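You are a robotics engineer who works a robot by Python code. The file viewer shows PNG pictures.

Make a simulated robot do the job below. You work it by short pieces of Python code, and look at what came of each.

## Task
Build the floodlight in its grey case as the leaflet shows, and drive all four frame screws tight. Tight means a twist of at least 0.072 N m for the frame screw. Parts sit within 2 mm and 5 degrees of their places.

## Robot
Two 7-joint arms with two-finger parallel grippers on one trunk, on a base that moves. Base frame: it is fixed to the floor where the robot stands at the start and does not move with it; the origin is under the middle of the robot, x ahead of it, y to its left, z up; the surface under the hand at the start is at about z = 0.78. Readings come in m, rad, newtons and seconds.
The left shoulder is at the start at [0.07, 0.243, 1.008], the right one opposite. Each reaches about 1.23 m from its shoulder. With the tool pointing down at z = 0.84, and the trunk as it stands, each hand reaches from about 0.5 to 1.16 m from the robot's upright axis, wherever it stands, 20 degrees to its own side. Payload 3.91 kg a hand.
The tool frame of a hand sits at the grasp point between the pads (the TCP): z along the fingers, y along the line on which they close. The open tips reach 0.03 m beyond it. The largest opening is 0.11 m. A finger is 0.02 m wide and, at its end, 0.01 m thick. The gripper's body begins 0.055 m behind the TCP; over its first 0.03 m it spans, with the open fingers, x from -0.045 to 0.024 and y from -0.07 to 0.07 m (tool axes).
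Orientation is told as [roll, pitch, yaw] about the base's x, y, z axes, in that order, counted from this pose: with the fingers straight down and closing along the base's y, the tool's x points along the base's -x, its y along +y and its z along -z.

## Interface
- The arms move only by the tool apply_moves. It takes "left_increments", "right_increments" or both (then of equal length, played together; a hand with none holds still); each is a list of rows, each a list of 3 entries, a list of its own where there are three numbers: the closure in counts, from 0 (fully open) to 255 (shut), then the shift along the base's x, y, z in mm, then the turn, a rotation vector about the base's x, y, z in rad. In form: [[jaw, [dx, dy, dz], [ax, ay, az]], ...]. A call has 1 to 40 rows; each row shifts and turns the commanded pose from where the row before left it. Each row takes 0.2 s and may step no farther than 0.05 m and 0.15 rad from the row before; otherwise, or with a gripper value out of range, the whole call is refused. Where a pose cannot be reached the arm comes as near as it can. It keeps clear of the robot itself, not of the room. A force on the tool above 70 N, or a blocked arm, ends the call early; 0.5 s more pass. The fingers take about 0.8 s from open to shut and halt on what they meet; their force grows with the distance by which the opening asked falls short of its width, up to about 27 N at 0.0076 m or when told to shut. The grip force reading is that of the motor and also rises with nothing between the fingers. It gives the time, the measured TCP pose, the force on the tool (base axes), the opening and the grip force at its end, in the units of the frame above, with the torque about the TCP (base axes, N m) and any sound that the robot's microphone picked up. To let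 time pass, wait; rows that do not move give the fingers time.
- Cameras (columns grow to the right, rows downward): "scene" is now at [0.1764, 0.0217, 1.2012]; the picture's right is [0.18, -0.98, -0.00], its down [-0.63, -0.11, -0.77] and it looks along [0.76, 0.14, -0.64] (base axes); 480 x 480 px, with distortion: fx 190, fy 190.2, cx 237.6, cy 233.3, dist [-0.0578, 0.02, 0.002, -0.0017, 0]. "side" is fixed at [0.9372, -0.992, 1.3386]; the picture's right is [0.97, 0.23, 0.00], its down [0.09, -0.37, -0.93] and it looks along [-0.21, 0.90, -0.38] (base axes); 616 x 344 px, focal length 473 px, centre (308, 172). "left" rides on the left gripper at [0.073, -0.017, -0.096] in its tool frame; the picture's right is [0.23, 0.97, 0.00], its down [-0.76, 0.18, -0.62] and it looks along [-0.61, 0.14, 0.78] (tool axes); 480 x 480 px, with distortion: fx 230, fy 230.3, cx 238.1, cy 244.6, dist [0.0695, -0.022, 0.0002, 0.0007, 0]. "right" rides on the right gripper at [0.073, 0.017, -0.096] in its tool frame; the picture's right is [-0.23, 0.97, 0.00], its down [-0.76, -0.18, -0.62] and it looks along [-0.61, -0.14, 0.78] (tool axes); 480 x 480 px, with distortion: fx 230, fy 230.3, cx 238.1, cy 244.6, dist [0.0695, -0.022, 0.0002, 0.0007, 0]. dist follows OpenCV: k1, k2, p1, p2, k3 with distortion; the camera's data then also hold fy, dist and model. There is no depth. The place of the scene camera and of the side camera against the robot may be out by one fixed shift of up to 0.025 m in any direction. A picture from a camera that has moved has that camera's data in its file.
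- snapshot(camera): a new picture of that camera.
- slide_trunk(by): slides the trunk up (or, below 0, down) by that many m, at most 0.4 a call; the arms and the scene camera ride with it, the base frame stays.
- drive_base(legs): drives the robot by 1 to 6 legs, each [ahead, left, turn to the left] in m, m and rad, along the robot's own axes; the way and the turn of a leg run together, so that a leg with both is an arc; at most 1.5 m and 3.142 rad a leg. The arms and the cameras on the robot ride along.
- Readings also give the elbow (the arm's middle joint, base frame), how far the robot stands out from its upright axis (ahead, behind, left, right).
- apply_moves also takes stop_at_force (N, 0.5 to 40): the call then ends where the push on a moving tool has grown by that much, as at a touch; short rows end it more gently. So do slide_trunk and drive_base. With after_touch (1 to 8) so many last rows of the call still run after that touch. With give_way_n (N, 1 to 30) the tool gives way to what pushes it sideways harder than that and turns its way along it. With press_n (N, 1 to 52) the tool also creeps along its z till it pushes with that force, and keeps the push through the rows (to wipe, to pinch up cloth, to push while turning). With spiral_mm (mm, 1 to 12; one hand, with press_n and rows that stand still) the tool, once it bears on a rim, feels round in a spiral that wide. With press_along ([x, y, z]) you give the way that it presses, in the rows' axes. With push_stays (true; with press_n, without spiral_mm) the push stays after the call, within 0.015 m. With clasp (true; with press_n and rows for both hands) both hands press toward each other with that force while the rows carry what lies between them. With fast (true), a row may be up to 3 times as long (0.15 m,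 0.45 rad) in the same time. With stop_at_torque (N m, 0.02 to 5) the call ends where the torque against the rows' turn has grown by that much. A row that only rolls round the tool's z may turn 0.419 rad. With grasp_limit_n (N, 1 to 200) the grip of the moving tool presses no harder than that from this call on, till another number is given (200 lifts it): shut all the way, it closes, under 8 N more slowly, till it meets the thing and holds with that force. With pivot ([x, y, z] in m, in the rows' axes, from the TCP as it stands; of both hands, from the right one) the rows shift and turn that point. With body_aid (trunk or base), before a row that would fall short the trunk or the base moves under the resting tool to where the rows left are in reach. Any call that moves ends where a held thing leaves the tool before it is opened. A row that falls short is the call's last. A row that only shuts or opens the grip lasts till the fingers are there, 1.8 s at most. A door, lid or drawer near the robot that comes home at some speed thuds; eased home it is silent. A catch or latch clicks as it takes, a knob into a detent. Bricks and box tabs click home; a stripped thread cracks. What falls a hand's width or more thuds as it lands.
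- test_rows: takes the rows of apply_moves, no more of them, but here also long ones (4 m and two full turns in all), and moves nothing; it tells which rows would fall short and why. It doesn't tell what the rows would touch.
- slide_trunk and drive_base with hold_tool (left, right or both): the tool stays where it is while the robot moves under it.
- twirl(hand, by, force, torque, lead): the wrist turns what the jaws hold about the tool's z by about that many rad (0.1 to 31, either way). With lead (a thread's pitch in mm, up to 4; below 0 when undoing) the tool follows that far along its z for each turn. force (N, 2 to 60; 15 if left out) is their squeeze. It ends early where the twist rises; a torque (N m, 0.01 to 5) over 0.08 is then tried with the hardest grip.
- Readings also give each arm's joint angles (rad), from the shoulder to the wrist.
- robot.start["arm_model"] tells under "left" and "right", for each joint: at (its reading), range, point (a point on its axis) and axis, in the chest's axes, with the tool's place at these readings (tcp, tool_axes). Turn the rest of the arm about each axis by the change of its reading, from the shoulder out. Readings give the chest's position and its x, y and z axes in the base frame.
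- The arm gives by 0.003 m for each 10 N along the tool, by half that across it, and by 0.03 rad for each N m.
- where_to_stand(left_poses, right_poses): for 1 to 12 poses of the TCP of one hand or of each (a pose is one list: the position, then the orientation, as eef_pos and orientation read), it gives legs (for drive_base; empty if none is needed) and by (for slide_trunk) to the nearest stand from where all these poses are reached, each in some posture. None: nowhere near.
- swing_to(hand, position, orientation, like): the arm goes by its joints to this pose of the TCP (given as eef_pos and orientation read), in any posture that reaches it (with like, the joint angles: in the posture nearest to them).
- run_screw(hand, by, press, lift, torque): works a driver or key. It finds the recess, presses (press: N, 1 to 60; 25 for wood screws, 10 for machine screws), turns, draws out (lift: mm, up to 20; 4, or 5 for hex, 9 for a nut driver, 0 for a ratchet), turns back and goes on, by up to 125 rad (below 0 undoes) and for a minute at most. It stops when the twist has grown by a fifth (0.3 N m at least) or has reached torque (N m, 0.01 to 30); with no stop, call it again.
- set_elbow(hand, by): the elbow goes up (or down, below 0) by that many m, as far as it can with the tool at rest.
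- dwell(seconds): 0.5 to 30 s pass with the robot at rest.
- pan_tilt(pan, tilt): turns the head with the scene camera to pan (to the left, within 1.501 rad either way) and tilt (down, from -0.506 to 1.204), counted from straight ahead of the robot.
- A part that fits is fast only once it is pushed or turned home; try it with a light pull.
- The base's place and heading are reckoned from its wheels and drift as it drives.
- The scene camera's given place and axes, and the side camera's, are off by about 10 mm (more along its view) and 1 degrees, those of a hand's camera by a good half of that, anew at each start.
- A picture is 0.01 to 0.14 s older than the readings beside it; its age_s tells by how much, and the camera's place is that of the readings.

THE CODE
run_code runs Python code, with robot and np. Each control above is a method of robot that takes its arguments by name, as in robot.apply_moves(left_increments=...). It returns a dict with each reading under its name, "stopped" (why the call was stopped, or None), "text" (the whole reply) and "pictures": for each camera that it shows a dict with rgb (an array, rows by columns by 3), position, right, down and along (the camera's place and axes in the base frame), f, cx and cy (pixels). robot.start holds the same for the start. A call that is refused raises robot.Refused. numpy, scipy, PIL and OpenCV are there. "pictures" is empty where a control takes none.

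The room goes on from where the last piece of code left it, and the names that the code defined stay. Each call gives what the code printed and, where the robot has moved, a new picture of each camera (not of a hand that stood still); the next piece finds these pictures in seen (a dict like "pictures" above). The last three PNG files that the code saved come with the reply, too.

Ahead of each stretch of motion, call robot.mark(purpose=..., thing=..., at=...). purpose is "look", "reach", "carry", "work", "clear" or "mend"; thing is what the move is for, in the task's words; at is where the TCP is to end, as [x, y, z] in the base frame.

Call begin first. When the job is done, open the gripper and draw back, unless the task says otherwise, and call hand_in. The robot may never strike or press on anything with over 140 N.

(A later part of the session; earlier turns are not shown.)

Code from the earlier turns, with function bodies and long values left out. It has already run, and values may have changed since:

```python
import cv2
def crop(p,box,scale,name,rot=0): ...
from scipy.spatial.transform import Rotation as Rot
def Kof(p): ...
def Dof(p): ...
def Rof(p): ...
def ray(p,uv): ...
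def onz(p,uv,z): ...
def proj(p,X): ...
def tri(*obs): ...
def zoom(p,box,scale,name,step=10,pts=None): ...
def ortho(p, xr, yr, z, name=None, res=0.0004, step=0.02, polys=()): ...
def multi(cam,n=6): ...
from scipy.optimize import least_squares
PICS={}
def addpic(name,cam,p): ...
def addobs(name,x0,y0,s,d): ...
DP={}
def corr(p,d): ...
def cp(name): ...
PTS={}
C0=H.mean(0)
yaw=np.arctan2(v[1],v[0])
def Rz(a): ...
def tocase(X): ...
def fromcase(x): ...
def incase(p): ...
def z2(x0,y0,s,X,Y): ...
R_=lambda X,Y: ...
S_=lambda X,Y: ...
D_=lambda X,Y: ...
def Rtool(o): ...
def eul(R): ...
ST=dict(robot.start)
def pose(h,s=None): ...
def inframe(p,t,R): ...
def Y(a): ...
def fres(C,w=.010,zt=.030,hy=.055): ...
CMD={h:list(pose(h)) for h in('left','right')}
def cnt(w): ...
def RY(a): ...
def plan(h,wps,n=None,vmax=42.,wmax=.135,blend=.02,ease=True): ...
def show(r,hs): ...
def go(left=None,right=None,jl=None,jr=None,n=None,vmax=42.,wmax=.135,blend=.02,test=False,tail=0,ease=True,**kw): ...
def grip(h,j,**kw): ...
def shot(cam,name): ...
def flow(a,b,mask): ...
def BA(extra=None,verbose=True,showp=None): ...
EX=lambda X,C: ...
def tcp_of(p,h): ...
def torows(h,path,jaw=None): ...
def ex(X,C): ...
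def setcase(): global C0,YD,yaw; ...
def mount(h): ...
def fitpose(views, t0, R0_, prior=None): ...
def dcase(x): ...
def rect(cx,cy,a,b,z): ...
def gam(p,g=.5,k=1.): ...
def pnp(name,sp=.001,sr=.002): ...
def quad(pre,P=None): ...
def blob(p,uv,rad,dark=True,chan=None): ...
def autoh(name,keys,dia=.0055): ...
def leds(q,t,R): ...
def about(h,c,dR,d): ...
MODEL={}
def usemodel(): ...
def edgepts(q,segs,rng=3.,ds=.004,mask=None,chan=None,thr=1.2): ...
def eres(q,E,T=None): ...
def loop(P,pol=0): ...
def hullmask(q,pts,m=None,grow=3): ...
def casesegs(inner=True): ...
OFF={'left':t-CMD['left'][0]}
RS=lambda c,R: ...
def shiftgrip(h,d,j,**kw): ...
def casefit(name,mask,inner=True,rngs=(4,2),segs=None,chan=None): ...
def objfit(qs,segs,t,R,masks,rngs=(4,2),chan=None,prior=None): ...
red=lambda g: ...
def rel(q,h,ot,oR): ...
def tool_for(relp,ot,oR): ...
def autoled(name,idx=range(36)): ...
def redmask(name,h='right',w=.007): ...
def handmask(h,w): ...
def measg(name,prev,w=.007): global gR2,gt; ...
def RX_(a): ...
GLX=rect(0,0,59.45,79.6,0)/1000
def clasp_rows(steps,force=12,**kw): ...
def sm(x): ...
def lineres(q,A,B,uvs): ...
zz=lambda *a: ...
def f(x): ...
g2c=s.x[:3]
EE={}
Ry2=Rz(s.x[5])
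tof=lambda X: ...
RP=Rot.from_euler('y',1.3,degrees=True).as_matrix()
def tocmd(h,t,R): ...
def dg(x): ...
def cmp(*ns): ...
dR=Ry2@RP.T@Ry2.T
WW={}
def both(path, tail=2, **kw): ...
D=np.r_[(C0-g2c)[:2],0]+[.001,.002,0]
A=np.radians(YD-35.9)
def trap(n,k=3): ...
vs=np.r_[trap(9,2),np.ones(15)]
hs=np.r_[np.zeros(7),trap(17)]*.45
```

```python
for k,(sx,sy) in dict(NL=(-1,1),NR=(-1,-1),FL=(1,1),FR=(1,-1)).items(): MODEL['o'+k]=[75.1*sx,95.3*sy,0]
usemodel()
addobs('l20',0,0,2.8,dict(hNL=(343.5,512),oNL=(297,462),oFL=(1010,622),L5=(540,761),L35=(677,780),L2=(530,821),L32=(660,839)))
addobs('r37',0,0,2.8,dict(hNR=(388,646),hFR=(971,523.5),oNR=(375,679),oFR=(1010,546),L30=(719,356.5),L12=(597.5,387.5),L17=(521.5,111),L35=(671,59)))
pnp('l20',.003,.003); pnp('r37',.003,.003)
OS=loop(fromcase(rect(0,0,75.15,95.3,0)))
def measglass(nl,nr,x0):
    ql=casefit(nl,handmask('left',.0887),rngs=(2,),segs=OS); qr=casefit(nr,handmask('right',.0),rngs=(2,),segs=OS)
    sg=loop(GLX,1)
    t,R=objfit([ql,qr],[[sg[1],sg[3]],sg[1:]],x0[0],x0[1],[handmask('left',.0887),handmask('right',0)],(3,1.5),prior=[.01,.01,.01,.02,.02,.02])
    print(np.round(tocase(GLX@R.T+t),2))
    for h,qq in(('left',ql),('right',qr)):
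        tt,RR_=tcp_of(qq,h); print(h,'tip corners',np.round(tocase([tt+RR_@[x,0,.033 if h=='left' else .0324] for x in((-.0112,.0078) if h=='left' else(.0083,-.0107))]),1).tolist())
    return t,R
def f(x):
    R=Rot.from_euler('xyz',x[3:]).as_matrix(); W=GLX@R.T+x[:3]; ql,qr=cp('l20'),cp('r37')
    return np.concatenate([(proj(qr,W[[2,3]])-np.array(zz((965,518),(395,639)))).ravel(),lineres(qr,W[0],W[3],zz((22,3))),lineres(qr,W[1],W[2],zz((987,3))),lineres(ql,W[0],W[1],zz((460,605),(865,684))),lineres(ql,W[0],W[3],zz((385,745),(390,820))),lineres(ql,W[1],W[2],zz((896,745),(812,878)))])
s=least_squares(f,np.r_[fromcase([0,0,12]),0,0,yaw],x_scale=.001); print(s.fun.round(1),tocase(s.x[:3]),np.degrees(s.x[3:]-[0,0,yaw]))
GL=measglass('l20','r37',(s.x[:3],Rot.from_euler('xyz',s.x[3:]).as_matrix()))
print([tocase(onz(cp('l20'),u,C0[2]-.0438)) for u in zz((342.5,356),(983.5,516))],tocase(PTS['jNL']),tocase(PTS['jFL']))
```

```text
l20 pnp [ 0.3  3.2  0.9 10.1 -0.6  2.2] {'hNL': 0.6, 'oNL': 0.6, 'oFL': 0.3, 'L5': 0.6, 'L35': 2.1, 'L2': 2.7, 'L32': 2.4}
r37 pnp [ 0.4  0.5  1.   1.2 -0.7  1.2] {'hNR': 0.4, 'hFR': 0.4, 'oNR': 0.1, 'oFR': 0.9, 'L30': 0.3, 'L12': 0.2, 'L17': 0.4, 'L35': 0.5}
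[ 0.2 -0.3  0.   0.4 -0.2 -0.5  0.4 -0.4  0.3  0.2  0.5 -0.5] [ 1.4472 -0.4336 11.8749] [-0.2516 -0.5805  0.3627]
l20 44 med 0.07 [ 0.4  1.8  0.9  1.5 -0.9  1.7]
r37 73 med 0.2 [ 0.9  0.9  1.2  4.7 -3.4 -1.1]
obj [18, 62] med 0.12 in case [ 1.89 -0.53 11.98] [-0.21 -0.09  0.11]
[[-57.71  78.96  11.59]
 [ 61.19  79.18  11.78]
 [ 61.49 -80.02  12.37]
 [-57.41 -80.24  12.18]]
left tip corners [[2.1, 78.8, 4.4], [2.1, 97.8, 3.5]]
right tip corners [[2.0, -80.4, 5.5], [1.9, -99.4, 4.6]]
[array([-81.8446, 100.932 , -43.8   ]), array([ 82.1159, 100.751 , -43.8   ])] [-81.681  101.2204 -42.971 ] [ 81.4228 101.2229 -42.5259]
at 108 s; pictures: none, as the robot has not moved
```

```python
robot.mark(purpose='carry',thing='glass',at=(CMD['right'][0]+dcase([-1.7,.5,-3])).tolist())
r=both([(dcase([-1.75,.5,-2.8])*h,np.radians(-.18)*h) for h in trap(3,1)],tail=1)
def glshots(nl,nr,pl,pr):
    shot('left',nl);shot('right',nr)
    for n,pv,h in((nl,pl,'left'),(nr,pr,'right')):
        g0=cv2.cvtColor(PICS[pv][1]['rgb'],cv2.COLOR_RGB2GRAY);g1=cv2.cvtColor(PICS[n][1]['rgb'],cv2.COLOR_RGB2GRAY)
        DP[n]=DP[pv].copy()
    autoh(nl,['hNL']); autoh(nr,['hNR','hFR']); pnp(nl,.003,.001);pnp(nr,.003,.001)
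    autoled(nl,[i for i in range(36) if i%6>=2]); autoled(nr,[12,18,24,30,13,19,25,31,14,20,15,21,16,17])
    for n in(nl,nr):
        import io,contextlib
        with contextlib.redirect_stdout(io.StringIO()): pnp(n,.003,.003)
glshots('l21','r38','l20','r37')
GL=measglass('l21','r38',(GL[0]+dcase([-1.75,.5,-2.8]),Rz(yaw)))
for n,f_ in(('l21','a.png'),('r38','b.png')): zoom(PICS[n][1],(0,0,480,340),2.8,f_,20,pts=proj(cp(n),np.r_[np.array([[x,y,0] for x in(-.05945,.05945) for y in(-.0796,-.04,0,.04,.0796)])@GL[1].T+GL[0],[PTS[k] for k in MODEL if k[0] in 'ho']]))
```

```text
t 108.5 stopped: None {"left joints allow a turn about the tool's z of": [3.142, -2.793], "right joints allow a turn about the tool's z of": [3.491, -2.443]}
left [0.5763, 0.1066, 0.8613] [  0.29  -2.81 -69.04] err [-2.5  5.3 -2.5] [0.99 0.24 0.56] F [-8.3, 22.4, -1.2] T [0.66, 0.19, 0.06] w 0.0887 g 0.6 q [1.553, 0.798, -1.433, 2.262, 1.616, -1.628, 0.262]
right [0.6401, -0.0625, 0.8626] [  0.11   2.52 -69.21] err [ 2.6 -3.9  0.7] [-1.07 -0.54 -0.31] F [8.4, -22.4, -0.5] T [-0.62, -0.2, 0.01] w 0.0 g 20.8 q [1.635, 0.686, -1.534, 2.082, -1.478, 1.571, -0.534]
base [0.002, -0.0016, -0.0] chest [0.0088, -0.0002, 1.0061]
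hNL [123.6 186.4] [0.2 1.7] 4.8
hNR [139.6 233.1] [ 2.4 -0.6] 3.7
hFR [351.4 188.1] [ 1.5 -1.1] 4.6
l21 pnp [ 0.4  0.7  0.4 -0.   0.  -0. ] {'hNL': 0.0}
r38 pnp [-0.9  0.8  0.4  0.1 -0.1  0.6] {'hNR': 0.2, 'hFR': 0.2}
l21 41 med 0.08 [ 0.3  0.6  0.8 -1.3 -1.   1.9]
r38 72 med 0.21 [-0.8  1.2  0.4  3.2 -1.1  2.4]
obj [18, 62] med 0.02 in case [0.15 0.06 9.5 ] [-0.08 -0.18  0.09]
[[-59.42  79.57   9.2 ]
 [ 59.47  79.75   9.58]
 [ 59.72 -79.45   9.8 ]
 [-59.18 -79.63   9.43]]
left tip corners [[0.5, 79.3, 1.9], [0.5, 98.3, 1.0]]
right tip corners [[0.2, -79.9, 2.8], [0.1, -98.9, 1.9]]
at 109 s; pictures: scene, side, a.png, b.png
```

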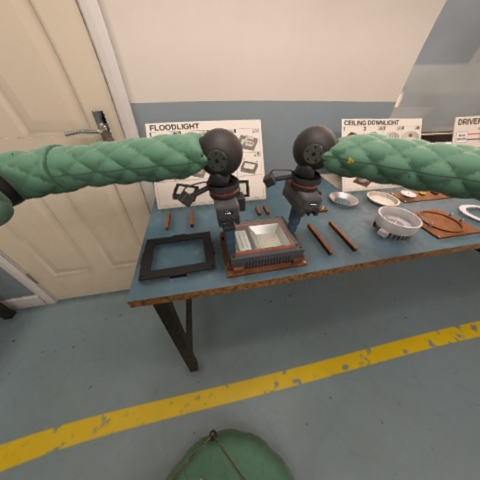

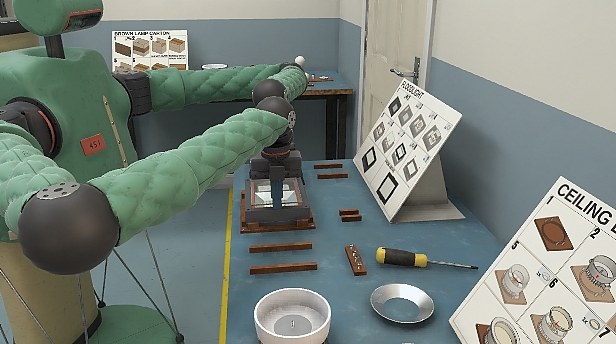

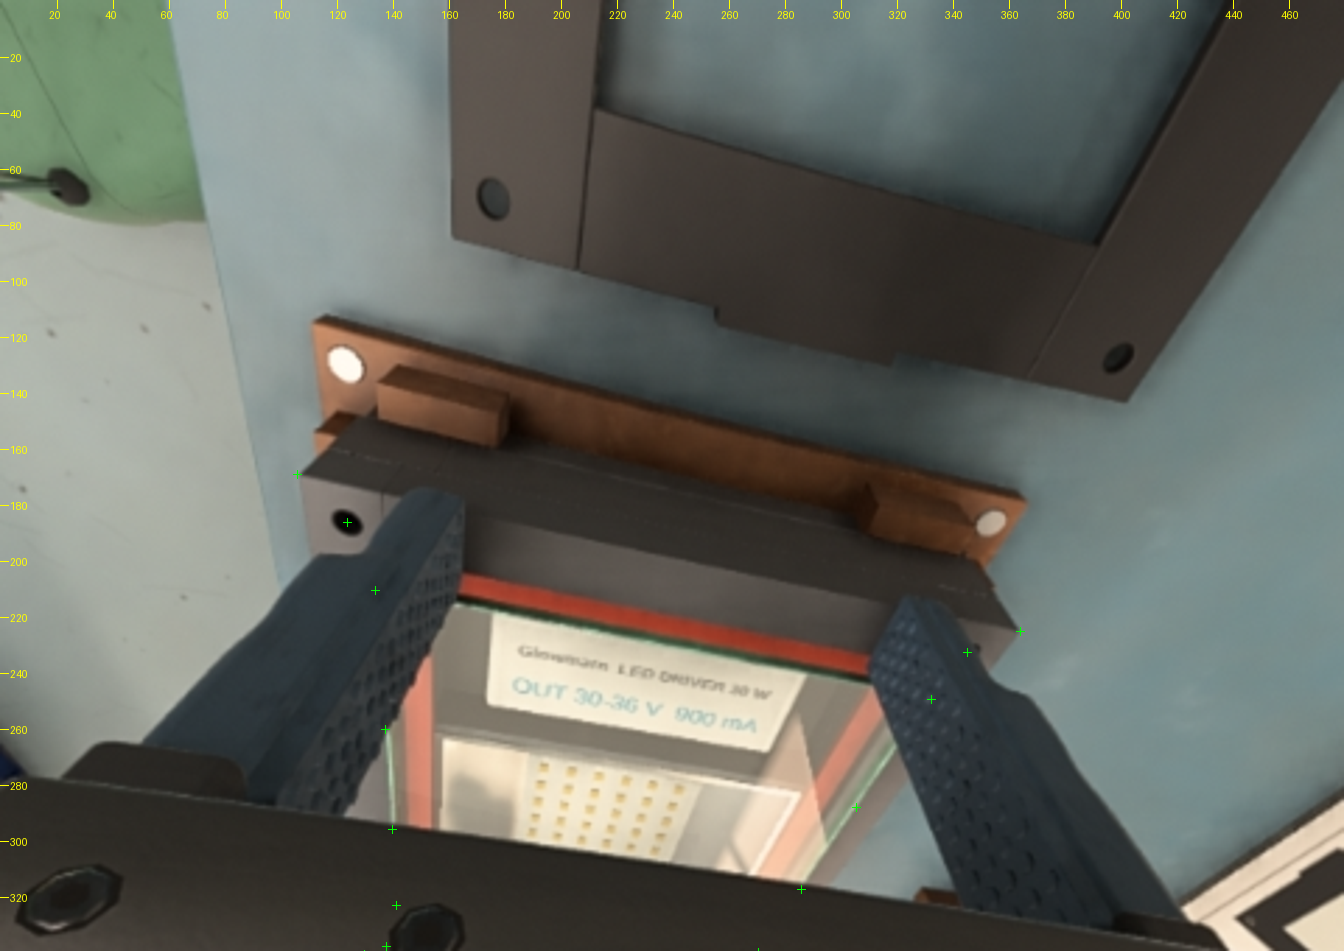

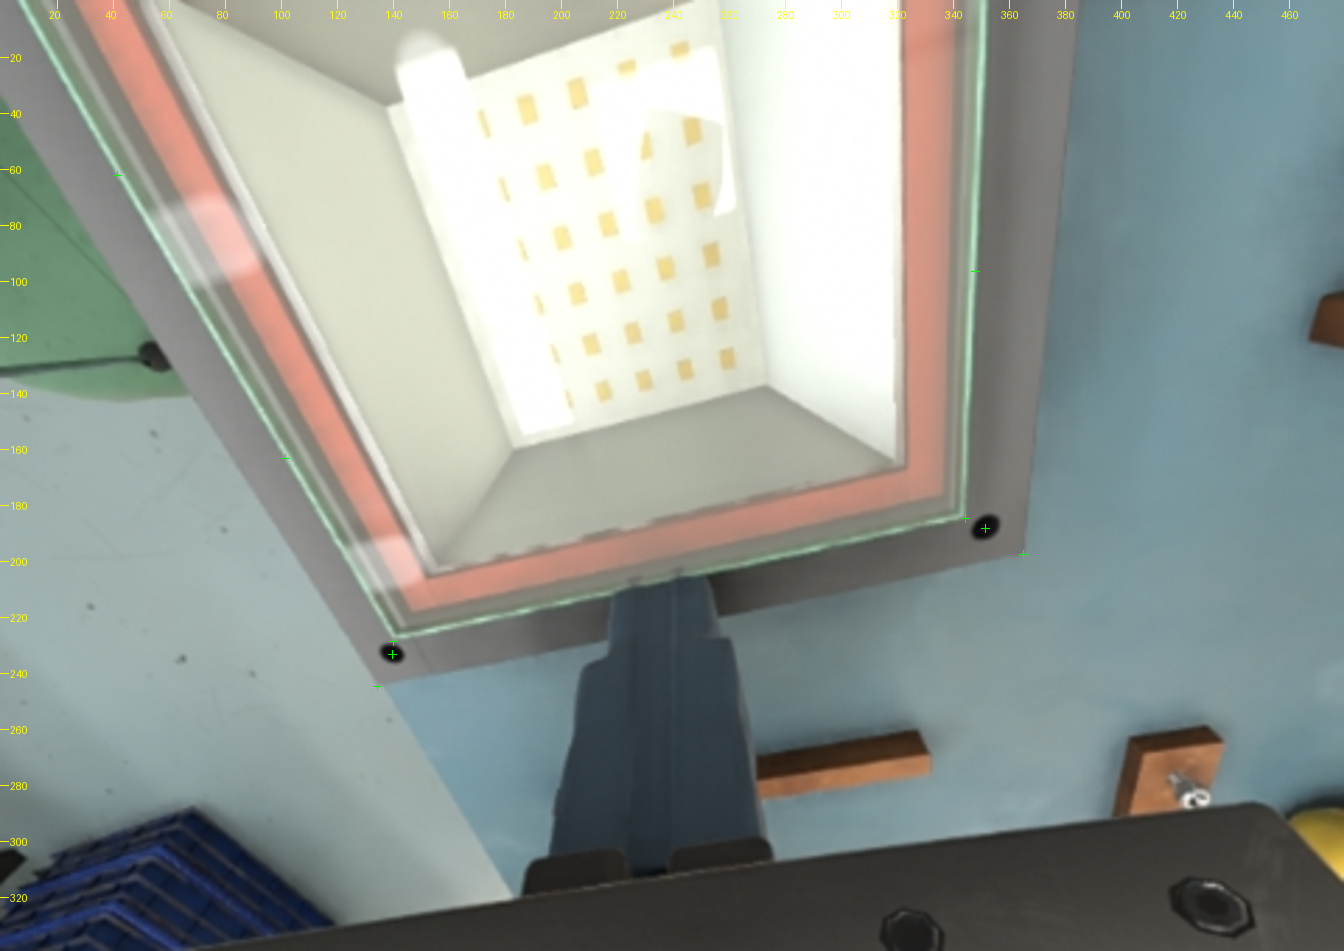

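```python
robot.mark(purpose='clear',thing='glass',at=(CMD['right'][0]+dcase([0,-8,0])).tolist())
r=go(left=[(CMD['left'][0]+dcase([0,4,-.2]),None)],right=[(CMD['right'][0]+dcase([-.2,-4,-.8]),None)],n=4,tail=2)
glshots('l22','r39','l21','r38'); GL=measglass('l22','r39',GL)
```

```text
t 109.8 stopped: None {'left_mean force': [-3.39, 8.8, -0.9], 'right_mean force': [3.6, -8.57, -0.96], "left joints allow a turn about the tool's z of": [3.142, -2.793], "right joints allow a turn about the tool's z of": [3.491, -2.443]}
left [0.5764, 0.1069, 0.8617] [  0.11  -3.61 -69.16] err [-1.   1.9 -1.9] [0.18 0.12 0.43] F [-3.7, 9.2, -1.2] T [0.25, 0.09, -0.03] w 0.0887 g 0.9 q [1.55, 0.805, -1.428, 2.265, 1.613, -1.618, 0.255]
right [0.6387, -0.0642, 0.8607] [  0.29   3.27 -69.04] err [-0.1 -1.8 -0.4] [-0.31 -0.44 -0.15] F [3.0, -9.2, -0.9] T [-0.25, -0.09, 0.04] w 0.0 g 20.7 q [1.628, 0.691, -1.531, 2.084, -1.477, 1.562, -0.543]
base [0.002, -0.0016, -0.0] chest [0.0088, -0.0002, 1.0061]
hNL [123.6 185.9] [ 2.5 -0.1] 4.7
hNR [138.9 233.9] [-0.8 -0.4] 3.7
hFR [353.7 189. ] [-0.1 -0.1] 4.7
l22 pnp [-0.7  1.  -0.1 -0.  -0.  -0. ] {'hNL': 0.0}
r39 pnp [-0.6  0.9  0.8  0.  -0.   0.2] {'hNR': 0.1, 'hFR': 0.0}
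l22 43 med 0.1 [-1.1  0.7  0.5 -2.5  0.1  2.4]
r39 72 med 0.23 [-0.5  1.4  0.7  3.5 -0.8  1.3]
obj [20, 62] med 0.1 in case [-0.09 -0.26  8.97] [ 0.69 -0.27 -0.14]
[[-59.35  79.48   9.65]
 [ 59.55  79.19  10.21]
 [ 59.17 -80.     8.29]
 [-59.73 -79.7    7.72]]
left tip corners [[0.7, 79.1, 2.5], [0.8, 98.1, 1.2]]
right tip corners [[-0.3, -80.2, 1.1], [-0.4, -99.2, -0.1]]
at 110 s; pictures: scene, side
```

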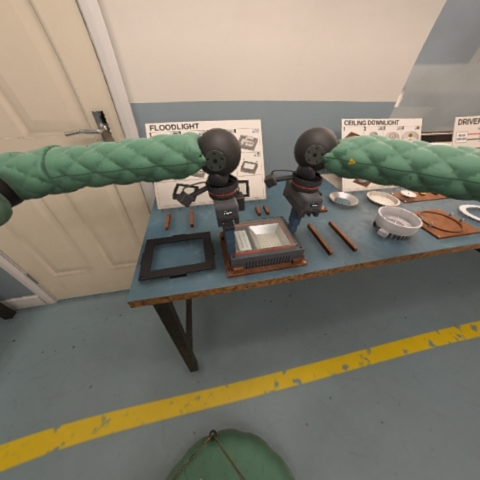

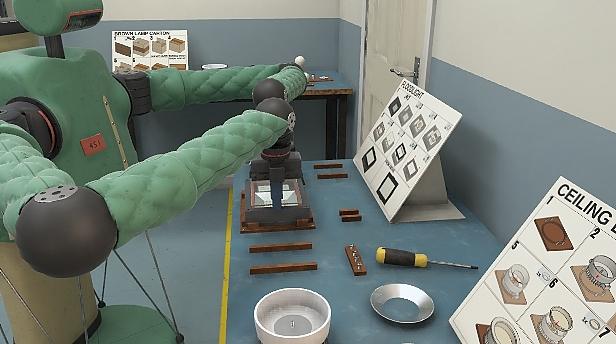

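```python
r=go(left=[(CMD['left'][0]+dcase([-.1,1.2,-.7]),None),(CMD['left'][0]+dcase([-.1,4.6,-.7]),None)],right=[(CMD['right'][0]+dcase([.25,-.9,0]),None),(CMD['right'][0]+dcase([.25,-4.3,0]),None)],n=12,tail=3,blend=0,ease=False)
glshots('l23','r40','l22','r39'); GL=measglass('l23','r40',(fromcase([0,0,.3]),Rz(yaw)))
for n,f_ in(('l23','a.png'),('r40','b.png')): zoom(PICS[n][1],(0,0,480,340),2.8,f_,20)
```

```text
t 113.6 stopped: None {'left_mean force': [-0.45, -0.19, 0.03], 'right_mean force': [0.05, 0.31, -0.01], "left joints allow a turn about the tool's z of": [3.142, -2.793], "right joints allow a turn about the tool's z of": [3.491, -2.443]}
left [0.5757, 0.1099, 0.8632] [  0.06  -4.18 -69.1 ] err [0.  0.6 0.3] [-0.38 -0.03  0.49] F [0.1, 0.3, 0.6] T [-0.01, 0.03, 0.0] w 0.0882 g 0.1 q [1.545, 0.813, -1.424, 2.271, 1.609, -1.609, 0.251]
right [0.6391, -0.0633, 0.8614] [  0.11   3.95 -68.87] err [-1.4  3.   0.3] [ 0.27 -0.03  0.03] F [-0.5, 0.9, -0.1] T [0.0, 0.01, -0.02] w 0.0 g 21.4 q [1.625, 0.695, -1.527, 2.084, -1.471, 1.557, -0.546]
base [0.002, -0.0016, -0.0] chest [0.0086, -0.0002, 1.0061]
hNL [124.1 190.1] [-3.2  0.5] 4.6
hNR [140.6 233.9] [-1.4 -1. ] 3.8
hFR [354.6 189.7] [-0.4 -1. ] 4.6
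l23 pnp [ 0.8  0.6  0.5 -0.   0.  -0. ] {'hNL': 0.0}
r40 pnp [ 0.   1.4  1.3 -0.   0.  -0. ] {'hNR': 0.0, 'hFR': 0.0}
l23 40 med 0.08 [0.1 0.6 1.6 0.1 0.9 1.3]
r40 72 med 0.19 [ 0.3  2.1  1.2  4.4 -1.6  0.3]
obj [26, 64] med 0.11 in case [0.21 0.16 1.34] [-0.01  0.27 -0.24]
[[-58.9   80.01   1.61]
 [ 60.    79.51   1.05]
 [ 59.33 -79.69   1.08]
 [-59.57 -79.19   1.64]]
left tip corners [[0.3, 81.4, 1.8], [0.4, 100.3, 0.4]]
right tip corners [[-1.0, -79.5, 1.7], [-1.0, -98.5, 0.3]]
at 114 s; pictures: scene, side, a.png, b.png
```

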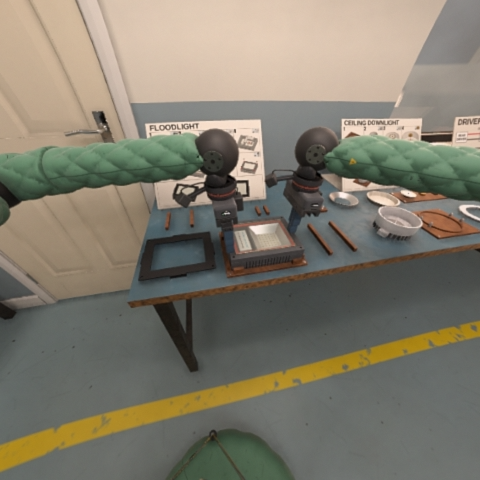

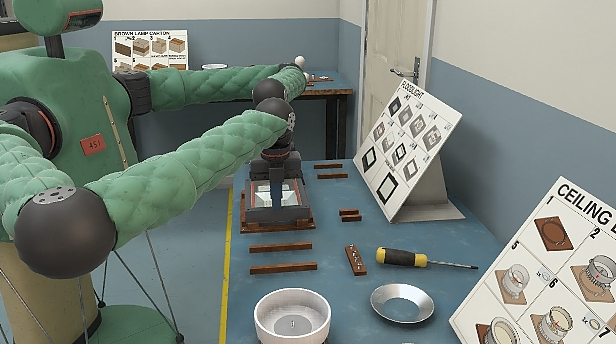

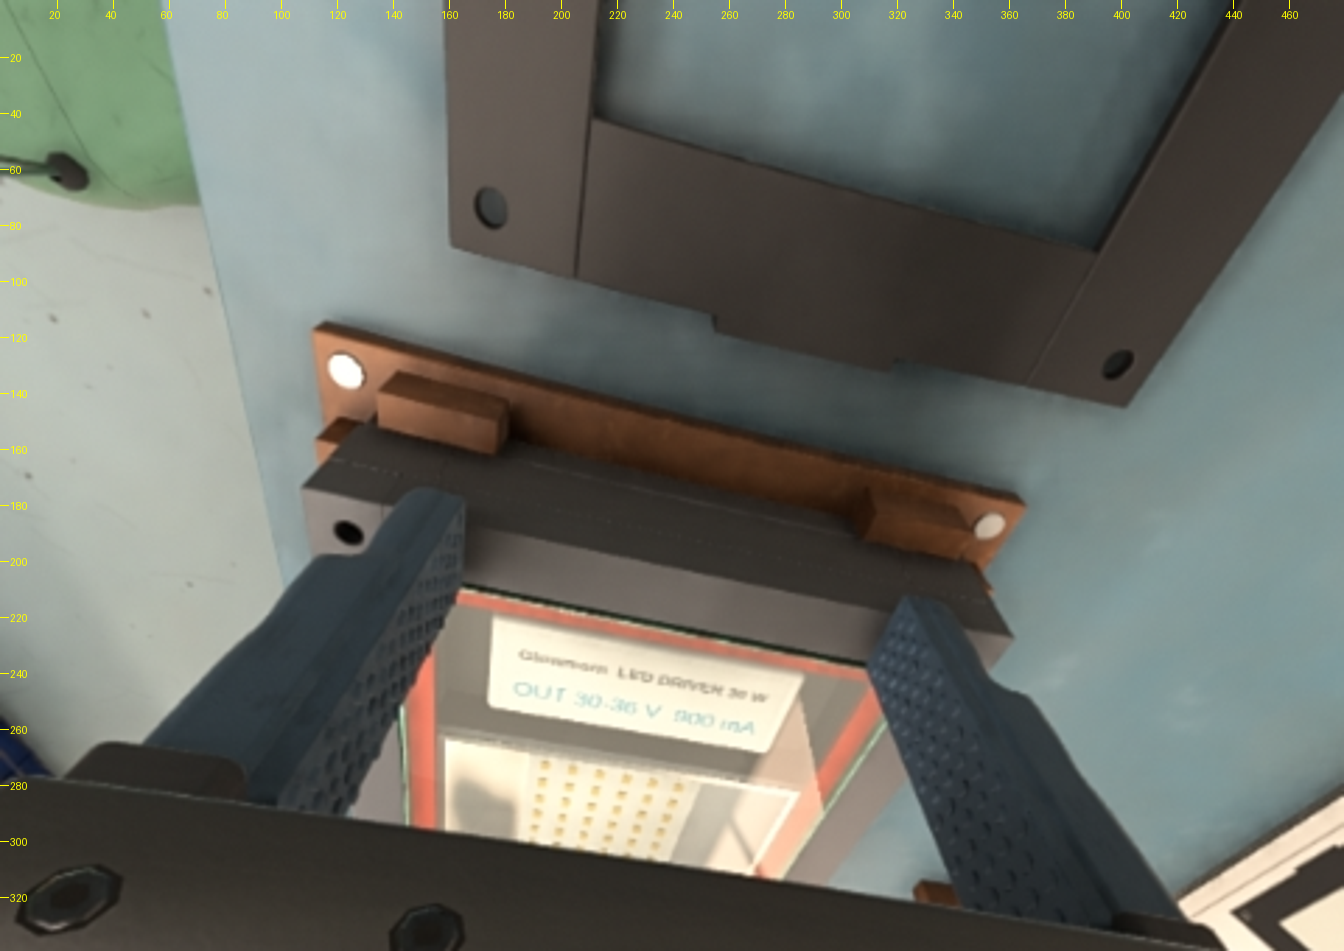

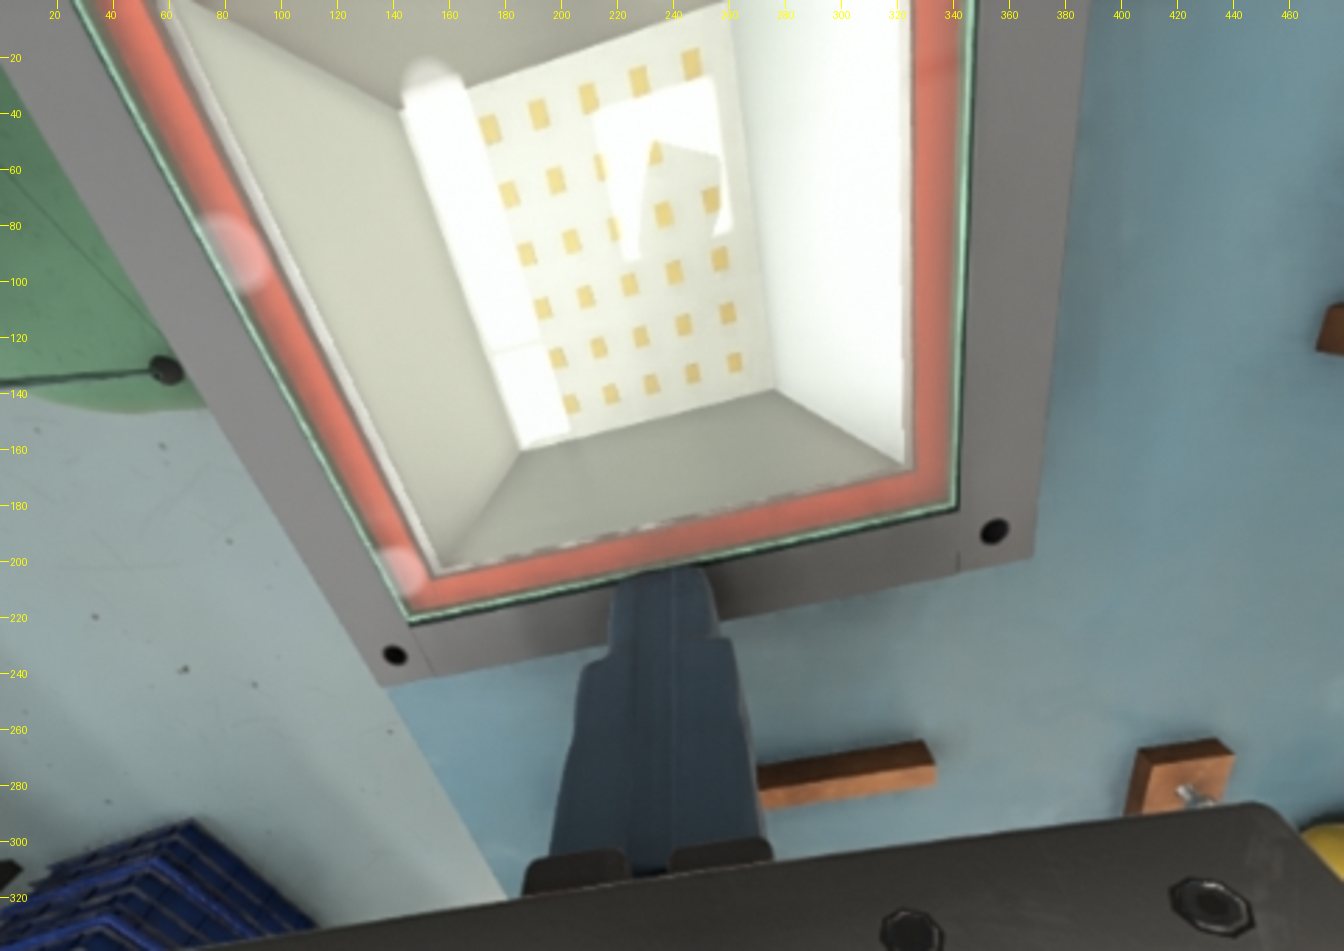

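```python
fv=PTS['fhFR']-PTS['fhNR']; fu=PTS['fhFL']-PTS['fhFR']; fy=np.degrees(np.arctan2(fv[1]-fu[0],fv[0]+fu[1])); fc=(PTS['fhNR']+PTS['fhFL'])/2; fR=Rz(np.radians(fy)); print(fc,fy,np.linalg.norm(fv),np.linalg.norm(fu))
print([np.round((PTS[k]-fc)@fR*1000,1) for k in('fFL','fFR','fNR','fiFL','fiFR')],[PTS['s%d'%i] for i in(1,2,3,4)])
print([np.round((onz(cp('l20'),u,fc[2])-fc)@fR*1000,1) for u in zz((710,315),(885,360),(710,299),(448,229),(1116,396),(591,100))])
OFF['left']=np.array([-.0018,-.001,-.0015]); OFF['right']=np.array([0,-.001,0])
tl=fc+fR@[-.064,.0017,.052]-OFF['left']; tr=PTS['s1']+[0,0,.05]+dcase([0,1.2,0])-OFF['right']
pl,pr=CMD['left'][0],CMD['right'][0]
WL=[(pl+dcase([0,8,22]),None),([tl[0]+.01,tl[1]-.012,.88],RY(fy-90)),(tl,None)]; WR=[(pr+dcase([5,-8,25]),None),([tr[0]-.03,tr[1],.88],RY(YD-90)),(tr,None)]
robot.mark(purpose='reach',thing='frame',at=tl.tolist())
JDELAY=[2]; go(left=WL,right=WR,jl=cnt(48),jr=cnt(20),vmax=30,blend=.01); JDELAY=[0]
shot('left','l24');shot('right','r41')
zoom(gam(PICS['l24'][1],.8),(0,0,480,340),2.8,'a.png',20); zoom(PICS['r41'][1],(180,160,300,300),8,'b.png',20)
```

```text
[0.5402 0.2376 0.7873] 22.474044469238713 0.13434876843650015 0.17481686504015828
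[array([75.1, 95. ,  0. ]), array([ 75.4, -95.4,  -0.2]), array([-74.4, -95.1,  -0. ]), array([50.2, 70.5,  0.1]), array([ 49.1, -70.9,  -0. ])] [array([ 0.8278, -0.1316,  0.7944]), array([ 0.8363, -0.1545,  0.7943]), array([ 0.8449, -0.1769,  0.7943]), array([ 0.8534, -0.1999,  0.7942])]
[array([-19.6, -97.8,   0. ]), array([ 21.1, -98.3,   0. ]), array([-20.4, -94.9,   0. ]), array([-74.7, -94.8,   0. ]), array([ 75.5, -95.3,   0. ]), array([-49.1, -70.1,   0. ])]
t 116.8 stopped: None {"left joints allow a turn about the tool's z of": [3.142, -2.793], "right joints allow a turn about the tool's z of": [3.84, -1.92]}
left [0.4809, 0.2164, 0.8399] [ -0.06  -0.52 -67.44] err [-1.3  0.7 -0.9] [-0.5  -0.14  0.09] F [-0.4, 0.2, -0.4] T [0.01, 0.0, 0.0] w 0.0482 g 0.0 q [1.515, 1.08, -1.442, 2.496, 1.607, -1.632, 0.236]
right [0.8286, -0.1263, 0.8471] [  0.4    0.29 -68.93] err [1.2 3.2 2.7] [ 0.41 -0.27  0.03] F [0.8, 0.9, 0.0] T [0.0, 0.0, 0.02] w 0.0201 g 0.2 q [1.607, 0.639, -1.559, 1.66, -1.545, 1.59, -0.918]
base [0.002, -0.0016, -0.0] chest [0.0094, 0.002, 1.0106]
at 117 s; pictures: scene, right, left, side, a.png, b.png
```

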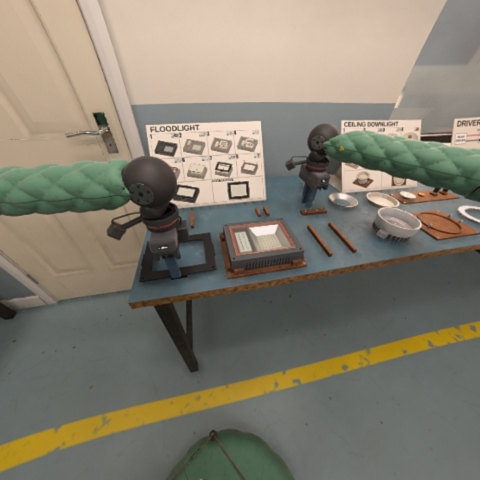

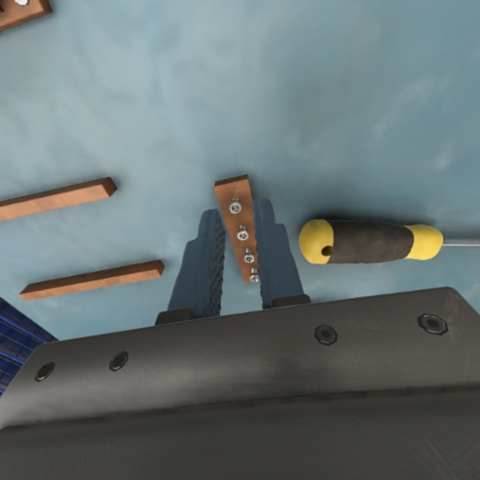

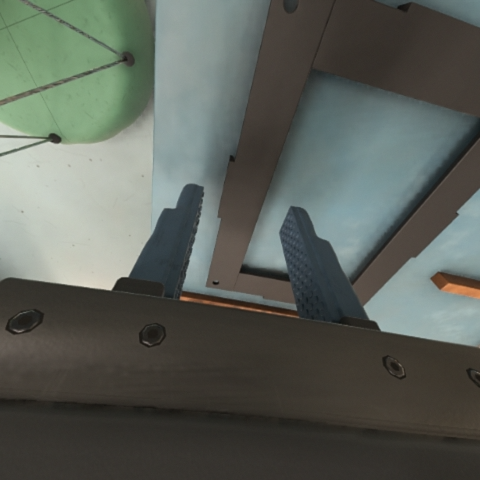

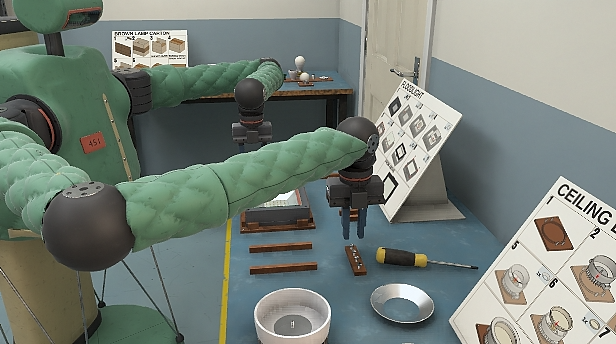

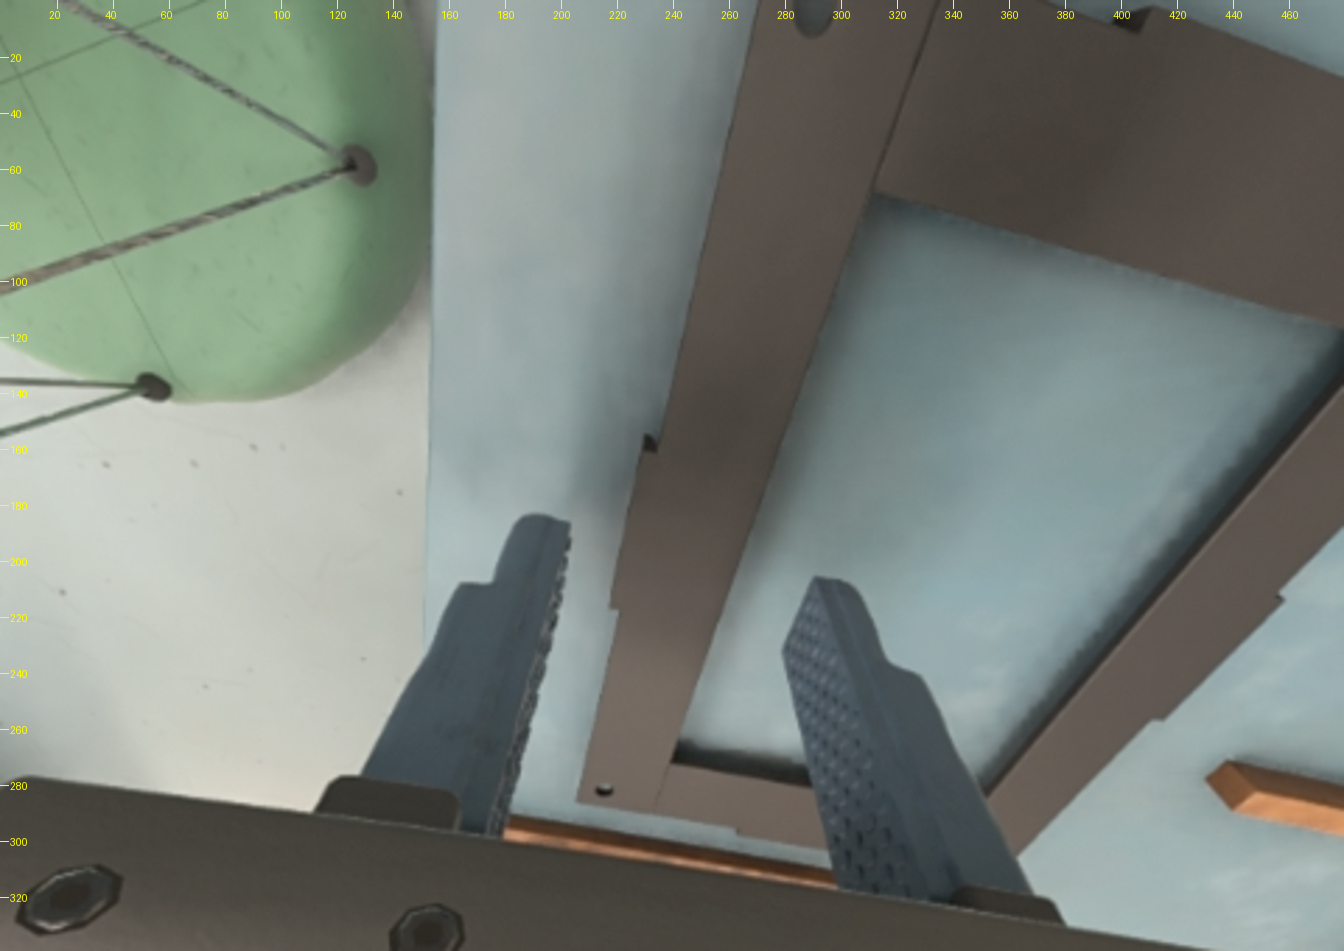

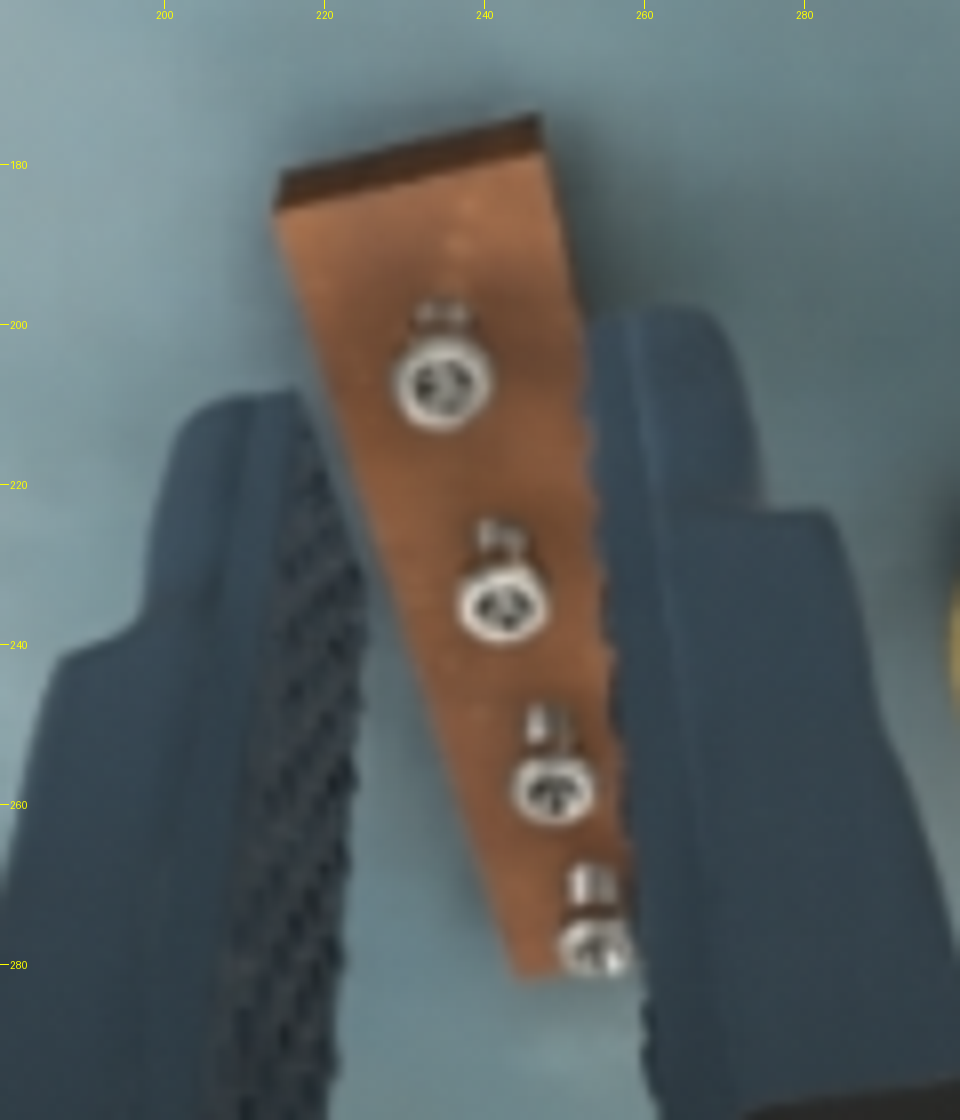

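```python
FO_=rect(0,0,75.05,95.1,0)/1000; FI_=rect(0,0,49.7,70.2,0)/1000
def fsegs():
    S=[]
    for i in range(4):
        a,b=FO_[i],FO_[(i+1)%4]; m=(a+b)/2; d=(b-a)/np.linalg.norm(b-a); S+=[(a,m-d*.024),(m+d*.024,b)]
    return S+loop(FI_)
q=cp('l24')
ft,fR2=fitpose([(q,[FI_[0],FI_[3],FO_[3],[-.06715,-.0874,0],[-.078,.02,0],[-.078,-.02,0],[.078,.02,0],[.078,-.02,0],[-.02,.098,0]],zz((872,192),(669,762),(576,801),(604,790.5),(640,451),(609,608),(1284,600),(1162,721),(1152,6)))],fc,fR)
t,R=tcp_of(q,'left'); EE['left']=(t,R); e=(t-ft)@fR2*1000; print(ft,Rot.from_matrix(fR2).as_euler('xyz',degrees=True),e,Rot.from_matrix(fR2.T@R@RY(-90).T).as_euler('xyz',degrees=True))
ortho(inframe(gam(q,.7,1.5),ft,fR2),(-.09,.09),(-.11,.11),0,'a.png',res=.00018,step=.01,polys=[FO_,FI_]); print((q['position']-ft)@fR2)
zoom(gam(PICS['l9'][1],.6,1.5),(0,80,130,180),9,'b.png',10); print((cp('l9')['position']-fc)@fR)
```

```text
fit rms px 0.24901269020661493
[0.5404 0.2394 0.7878] [ 0.6296 -0.0231 22.4825] [-63.8278   2.8352  52.4153] [-1.1357  0.068   0.0345]
[-0.0827  0.0697  0.1372]
[0.1477 0.1583 0.1662]
at 117 s; pictures: a.png, b.png
```

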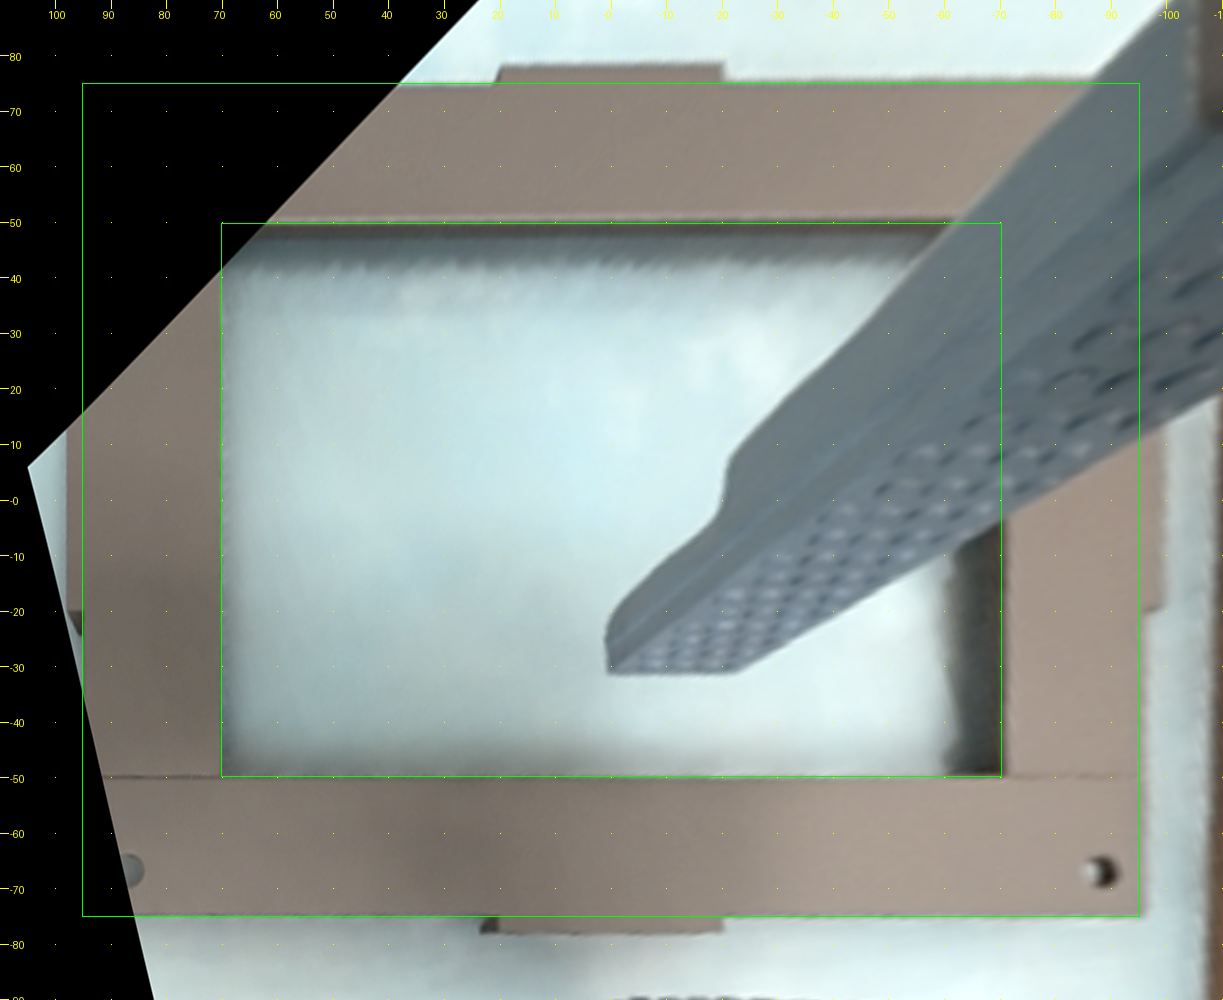

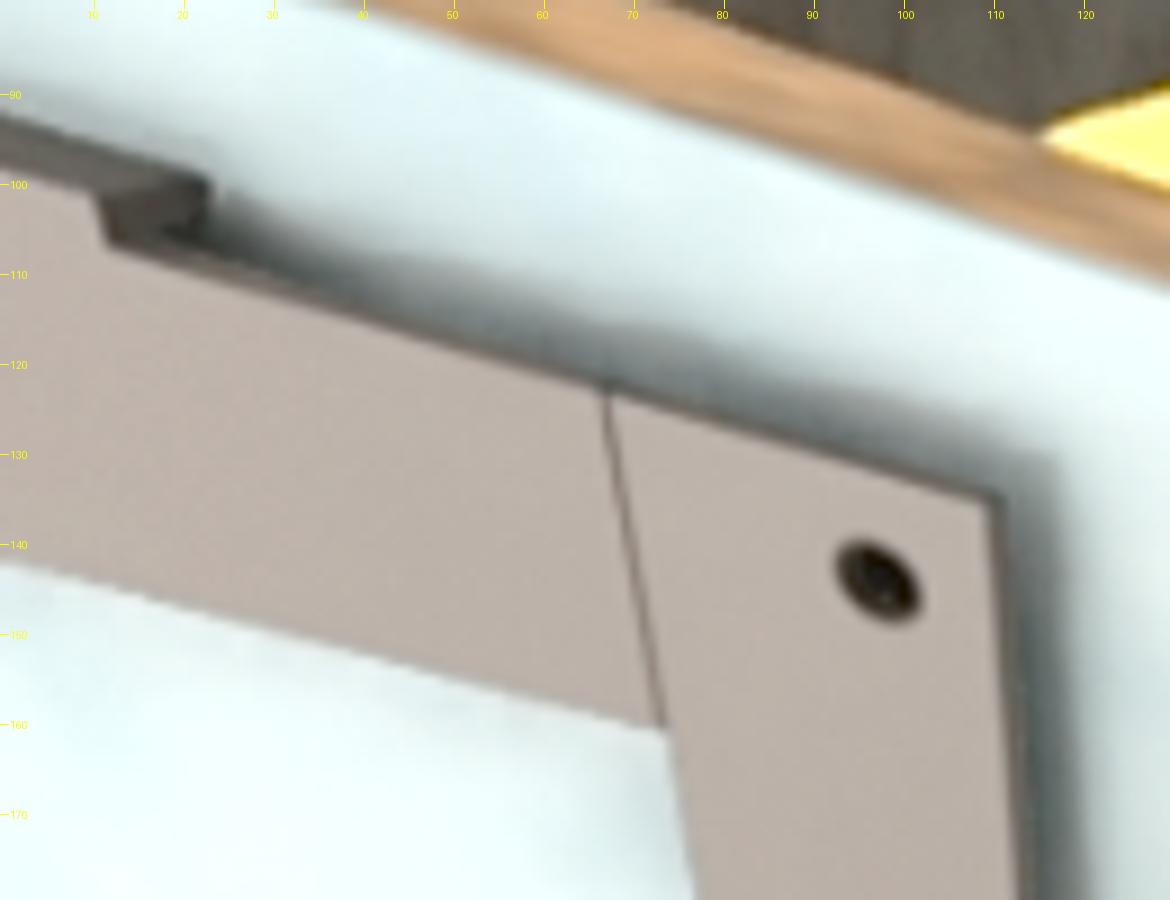

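```python
FO_=rect(0,0,75.05,95.1,0)/1000; FI_=rect(0,0,50.0,70.1,0)/1000
FS=fsegs(); FSV=[s_+(-1,) for s_ in FS[:8]]+[FS[8]+(1,),FS[11]+(1,),FS[9]+(-1,),FS[10]+(-1,)]
ft,fR2=objfit([q],[FSV],ft,fR,[handmask('left',.048)],(3,1.5),prior=[.01,.01,.01,.004,.004,.02])
e=(t-ft)@fR2*1000; print(e,Rot.from_matrix(fR2.T@R@RY(-90).T).as_euler('xyz',degrees=True))
pl,Rl=tocmd('left',ft+fR2@[-.064,.0017,.0275],fR2@RY(-90))
robot.mark(purpose='reach',thing='frame',at=pl.tolist())
r=go(left=[(pl,Rl)],vmax=6,stop_at_force=4)
shot('left','l25'); q=cp('l25')
ft,fR2=objfit([q],[FSV],ft,fR2,[handmask('left',.048)],(5,3,1.5),prior=[.01,.01,.01,.004,.004,.02])
t,R=tcp_of(q,'left'); e=(t-ft)@fR2*1000; print(e,Rot.from_matrix(fR2.T@R@RY(-90).T).as_euler('xyz',degrees=True))
assert not r['stopped'] and abs(e[0]+64)<2.5 and abs(e[2]-27.5)<1.5
grip('left',255,grasp_limit_n=200)
shot('left','l26'); q=cp('l26')
ft,fR2=objfit([q],[FSV],ft,fR2,[handmask('left',.028)],(5,3,1.5)); FREL=rel(q,'left',ft,fR2)
t,R=tcp_of(q,'left'); e=(t-ft)@fR2*1000; print(e,Rot.from_matrix(fR2.T@R@RY(-90).T).as_euler('xyz',degrees=True))
```

```text
obj [155] med 0.12 in case [ 15.59 230.05 -39.65] [0.07 0.08 1.34]
[-64.0165   2.1     52.055 ] [-0.5737 -0.0341  0.1342]
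t 118.4 stopped: None {"left joints allow a turn about the tool's z of": [3.142, -2.793]}
left [0.4803, 0.2162, 0.8143] [  0.     0.   -67.49] err [-2.   0.8 -1.9] [-0.52 -0.25  0.17] F [-0.8, 0.8, -0.1] T [0.0, -0.01, 0.02] w 0.0482 g 0.1 q [1.475, 1.079, -1.468, 2.494, 1.55, -1.618, 0.236]
base [0.002, -0.0016, -0.0] chest [0.0094, 0.0018, 1.0105]
obj [124] med 0.12 in case [ 14.91 229.34 -40.21] [-0.04  0.08  1.31]
[-64.1738   1.9482  26.9897] [-0.0545 -0.0126  0.1304]
t 119.4 stopped: None {'left_mean force': [0.03, -0.31, 0.82], 'right_mean force': [-0.26, 0.1, 0.03], "left joints allow a turn about the tool's z of": [3.142, -2.793]}
left [0.4809, 0.2172, 0.8153] [ -0.06   0.4  -67.61] err [-1.4  1.8 -0.9] [-0.17 -0.04  0.05] F [-1.0, -0.2, 2.3] T [0.16, -0.2, -0.03] w 0.0274 g 27.0 q [1.477, 1.075, -1.468, 2.492, 1.553, -1.625, 0.237]
base [0.002, -0.0016, -0.0] chest [0.0093, 0.0018, 1.0106]
obj [104] med 0.08 in case [ 14.09 229.52 -40.65] [0.01 0.06 1.34]
[-63.7173   1.6152  26.9229] [ 0.394  -0.0384  0.084 ]
at 119 s; pictures: scene, left, side
```

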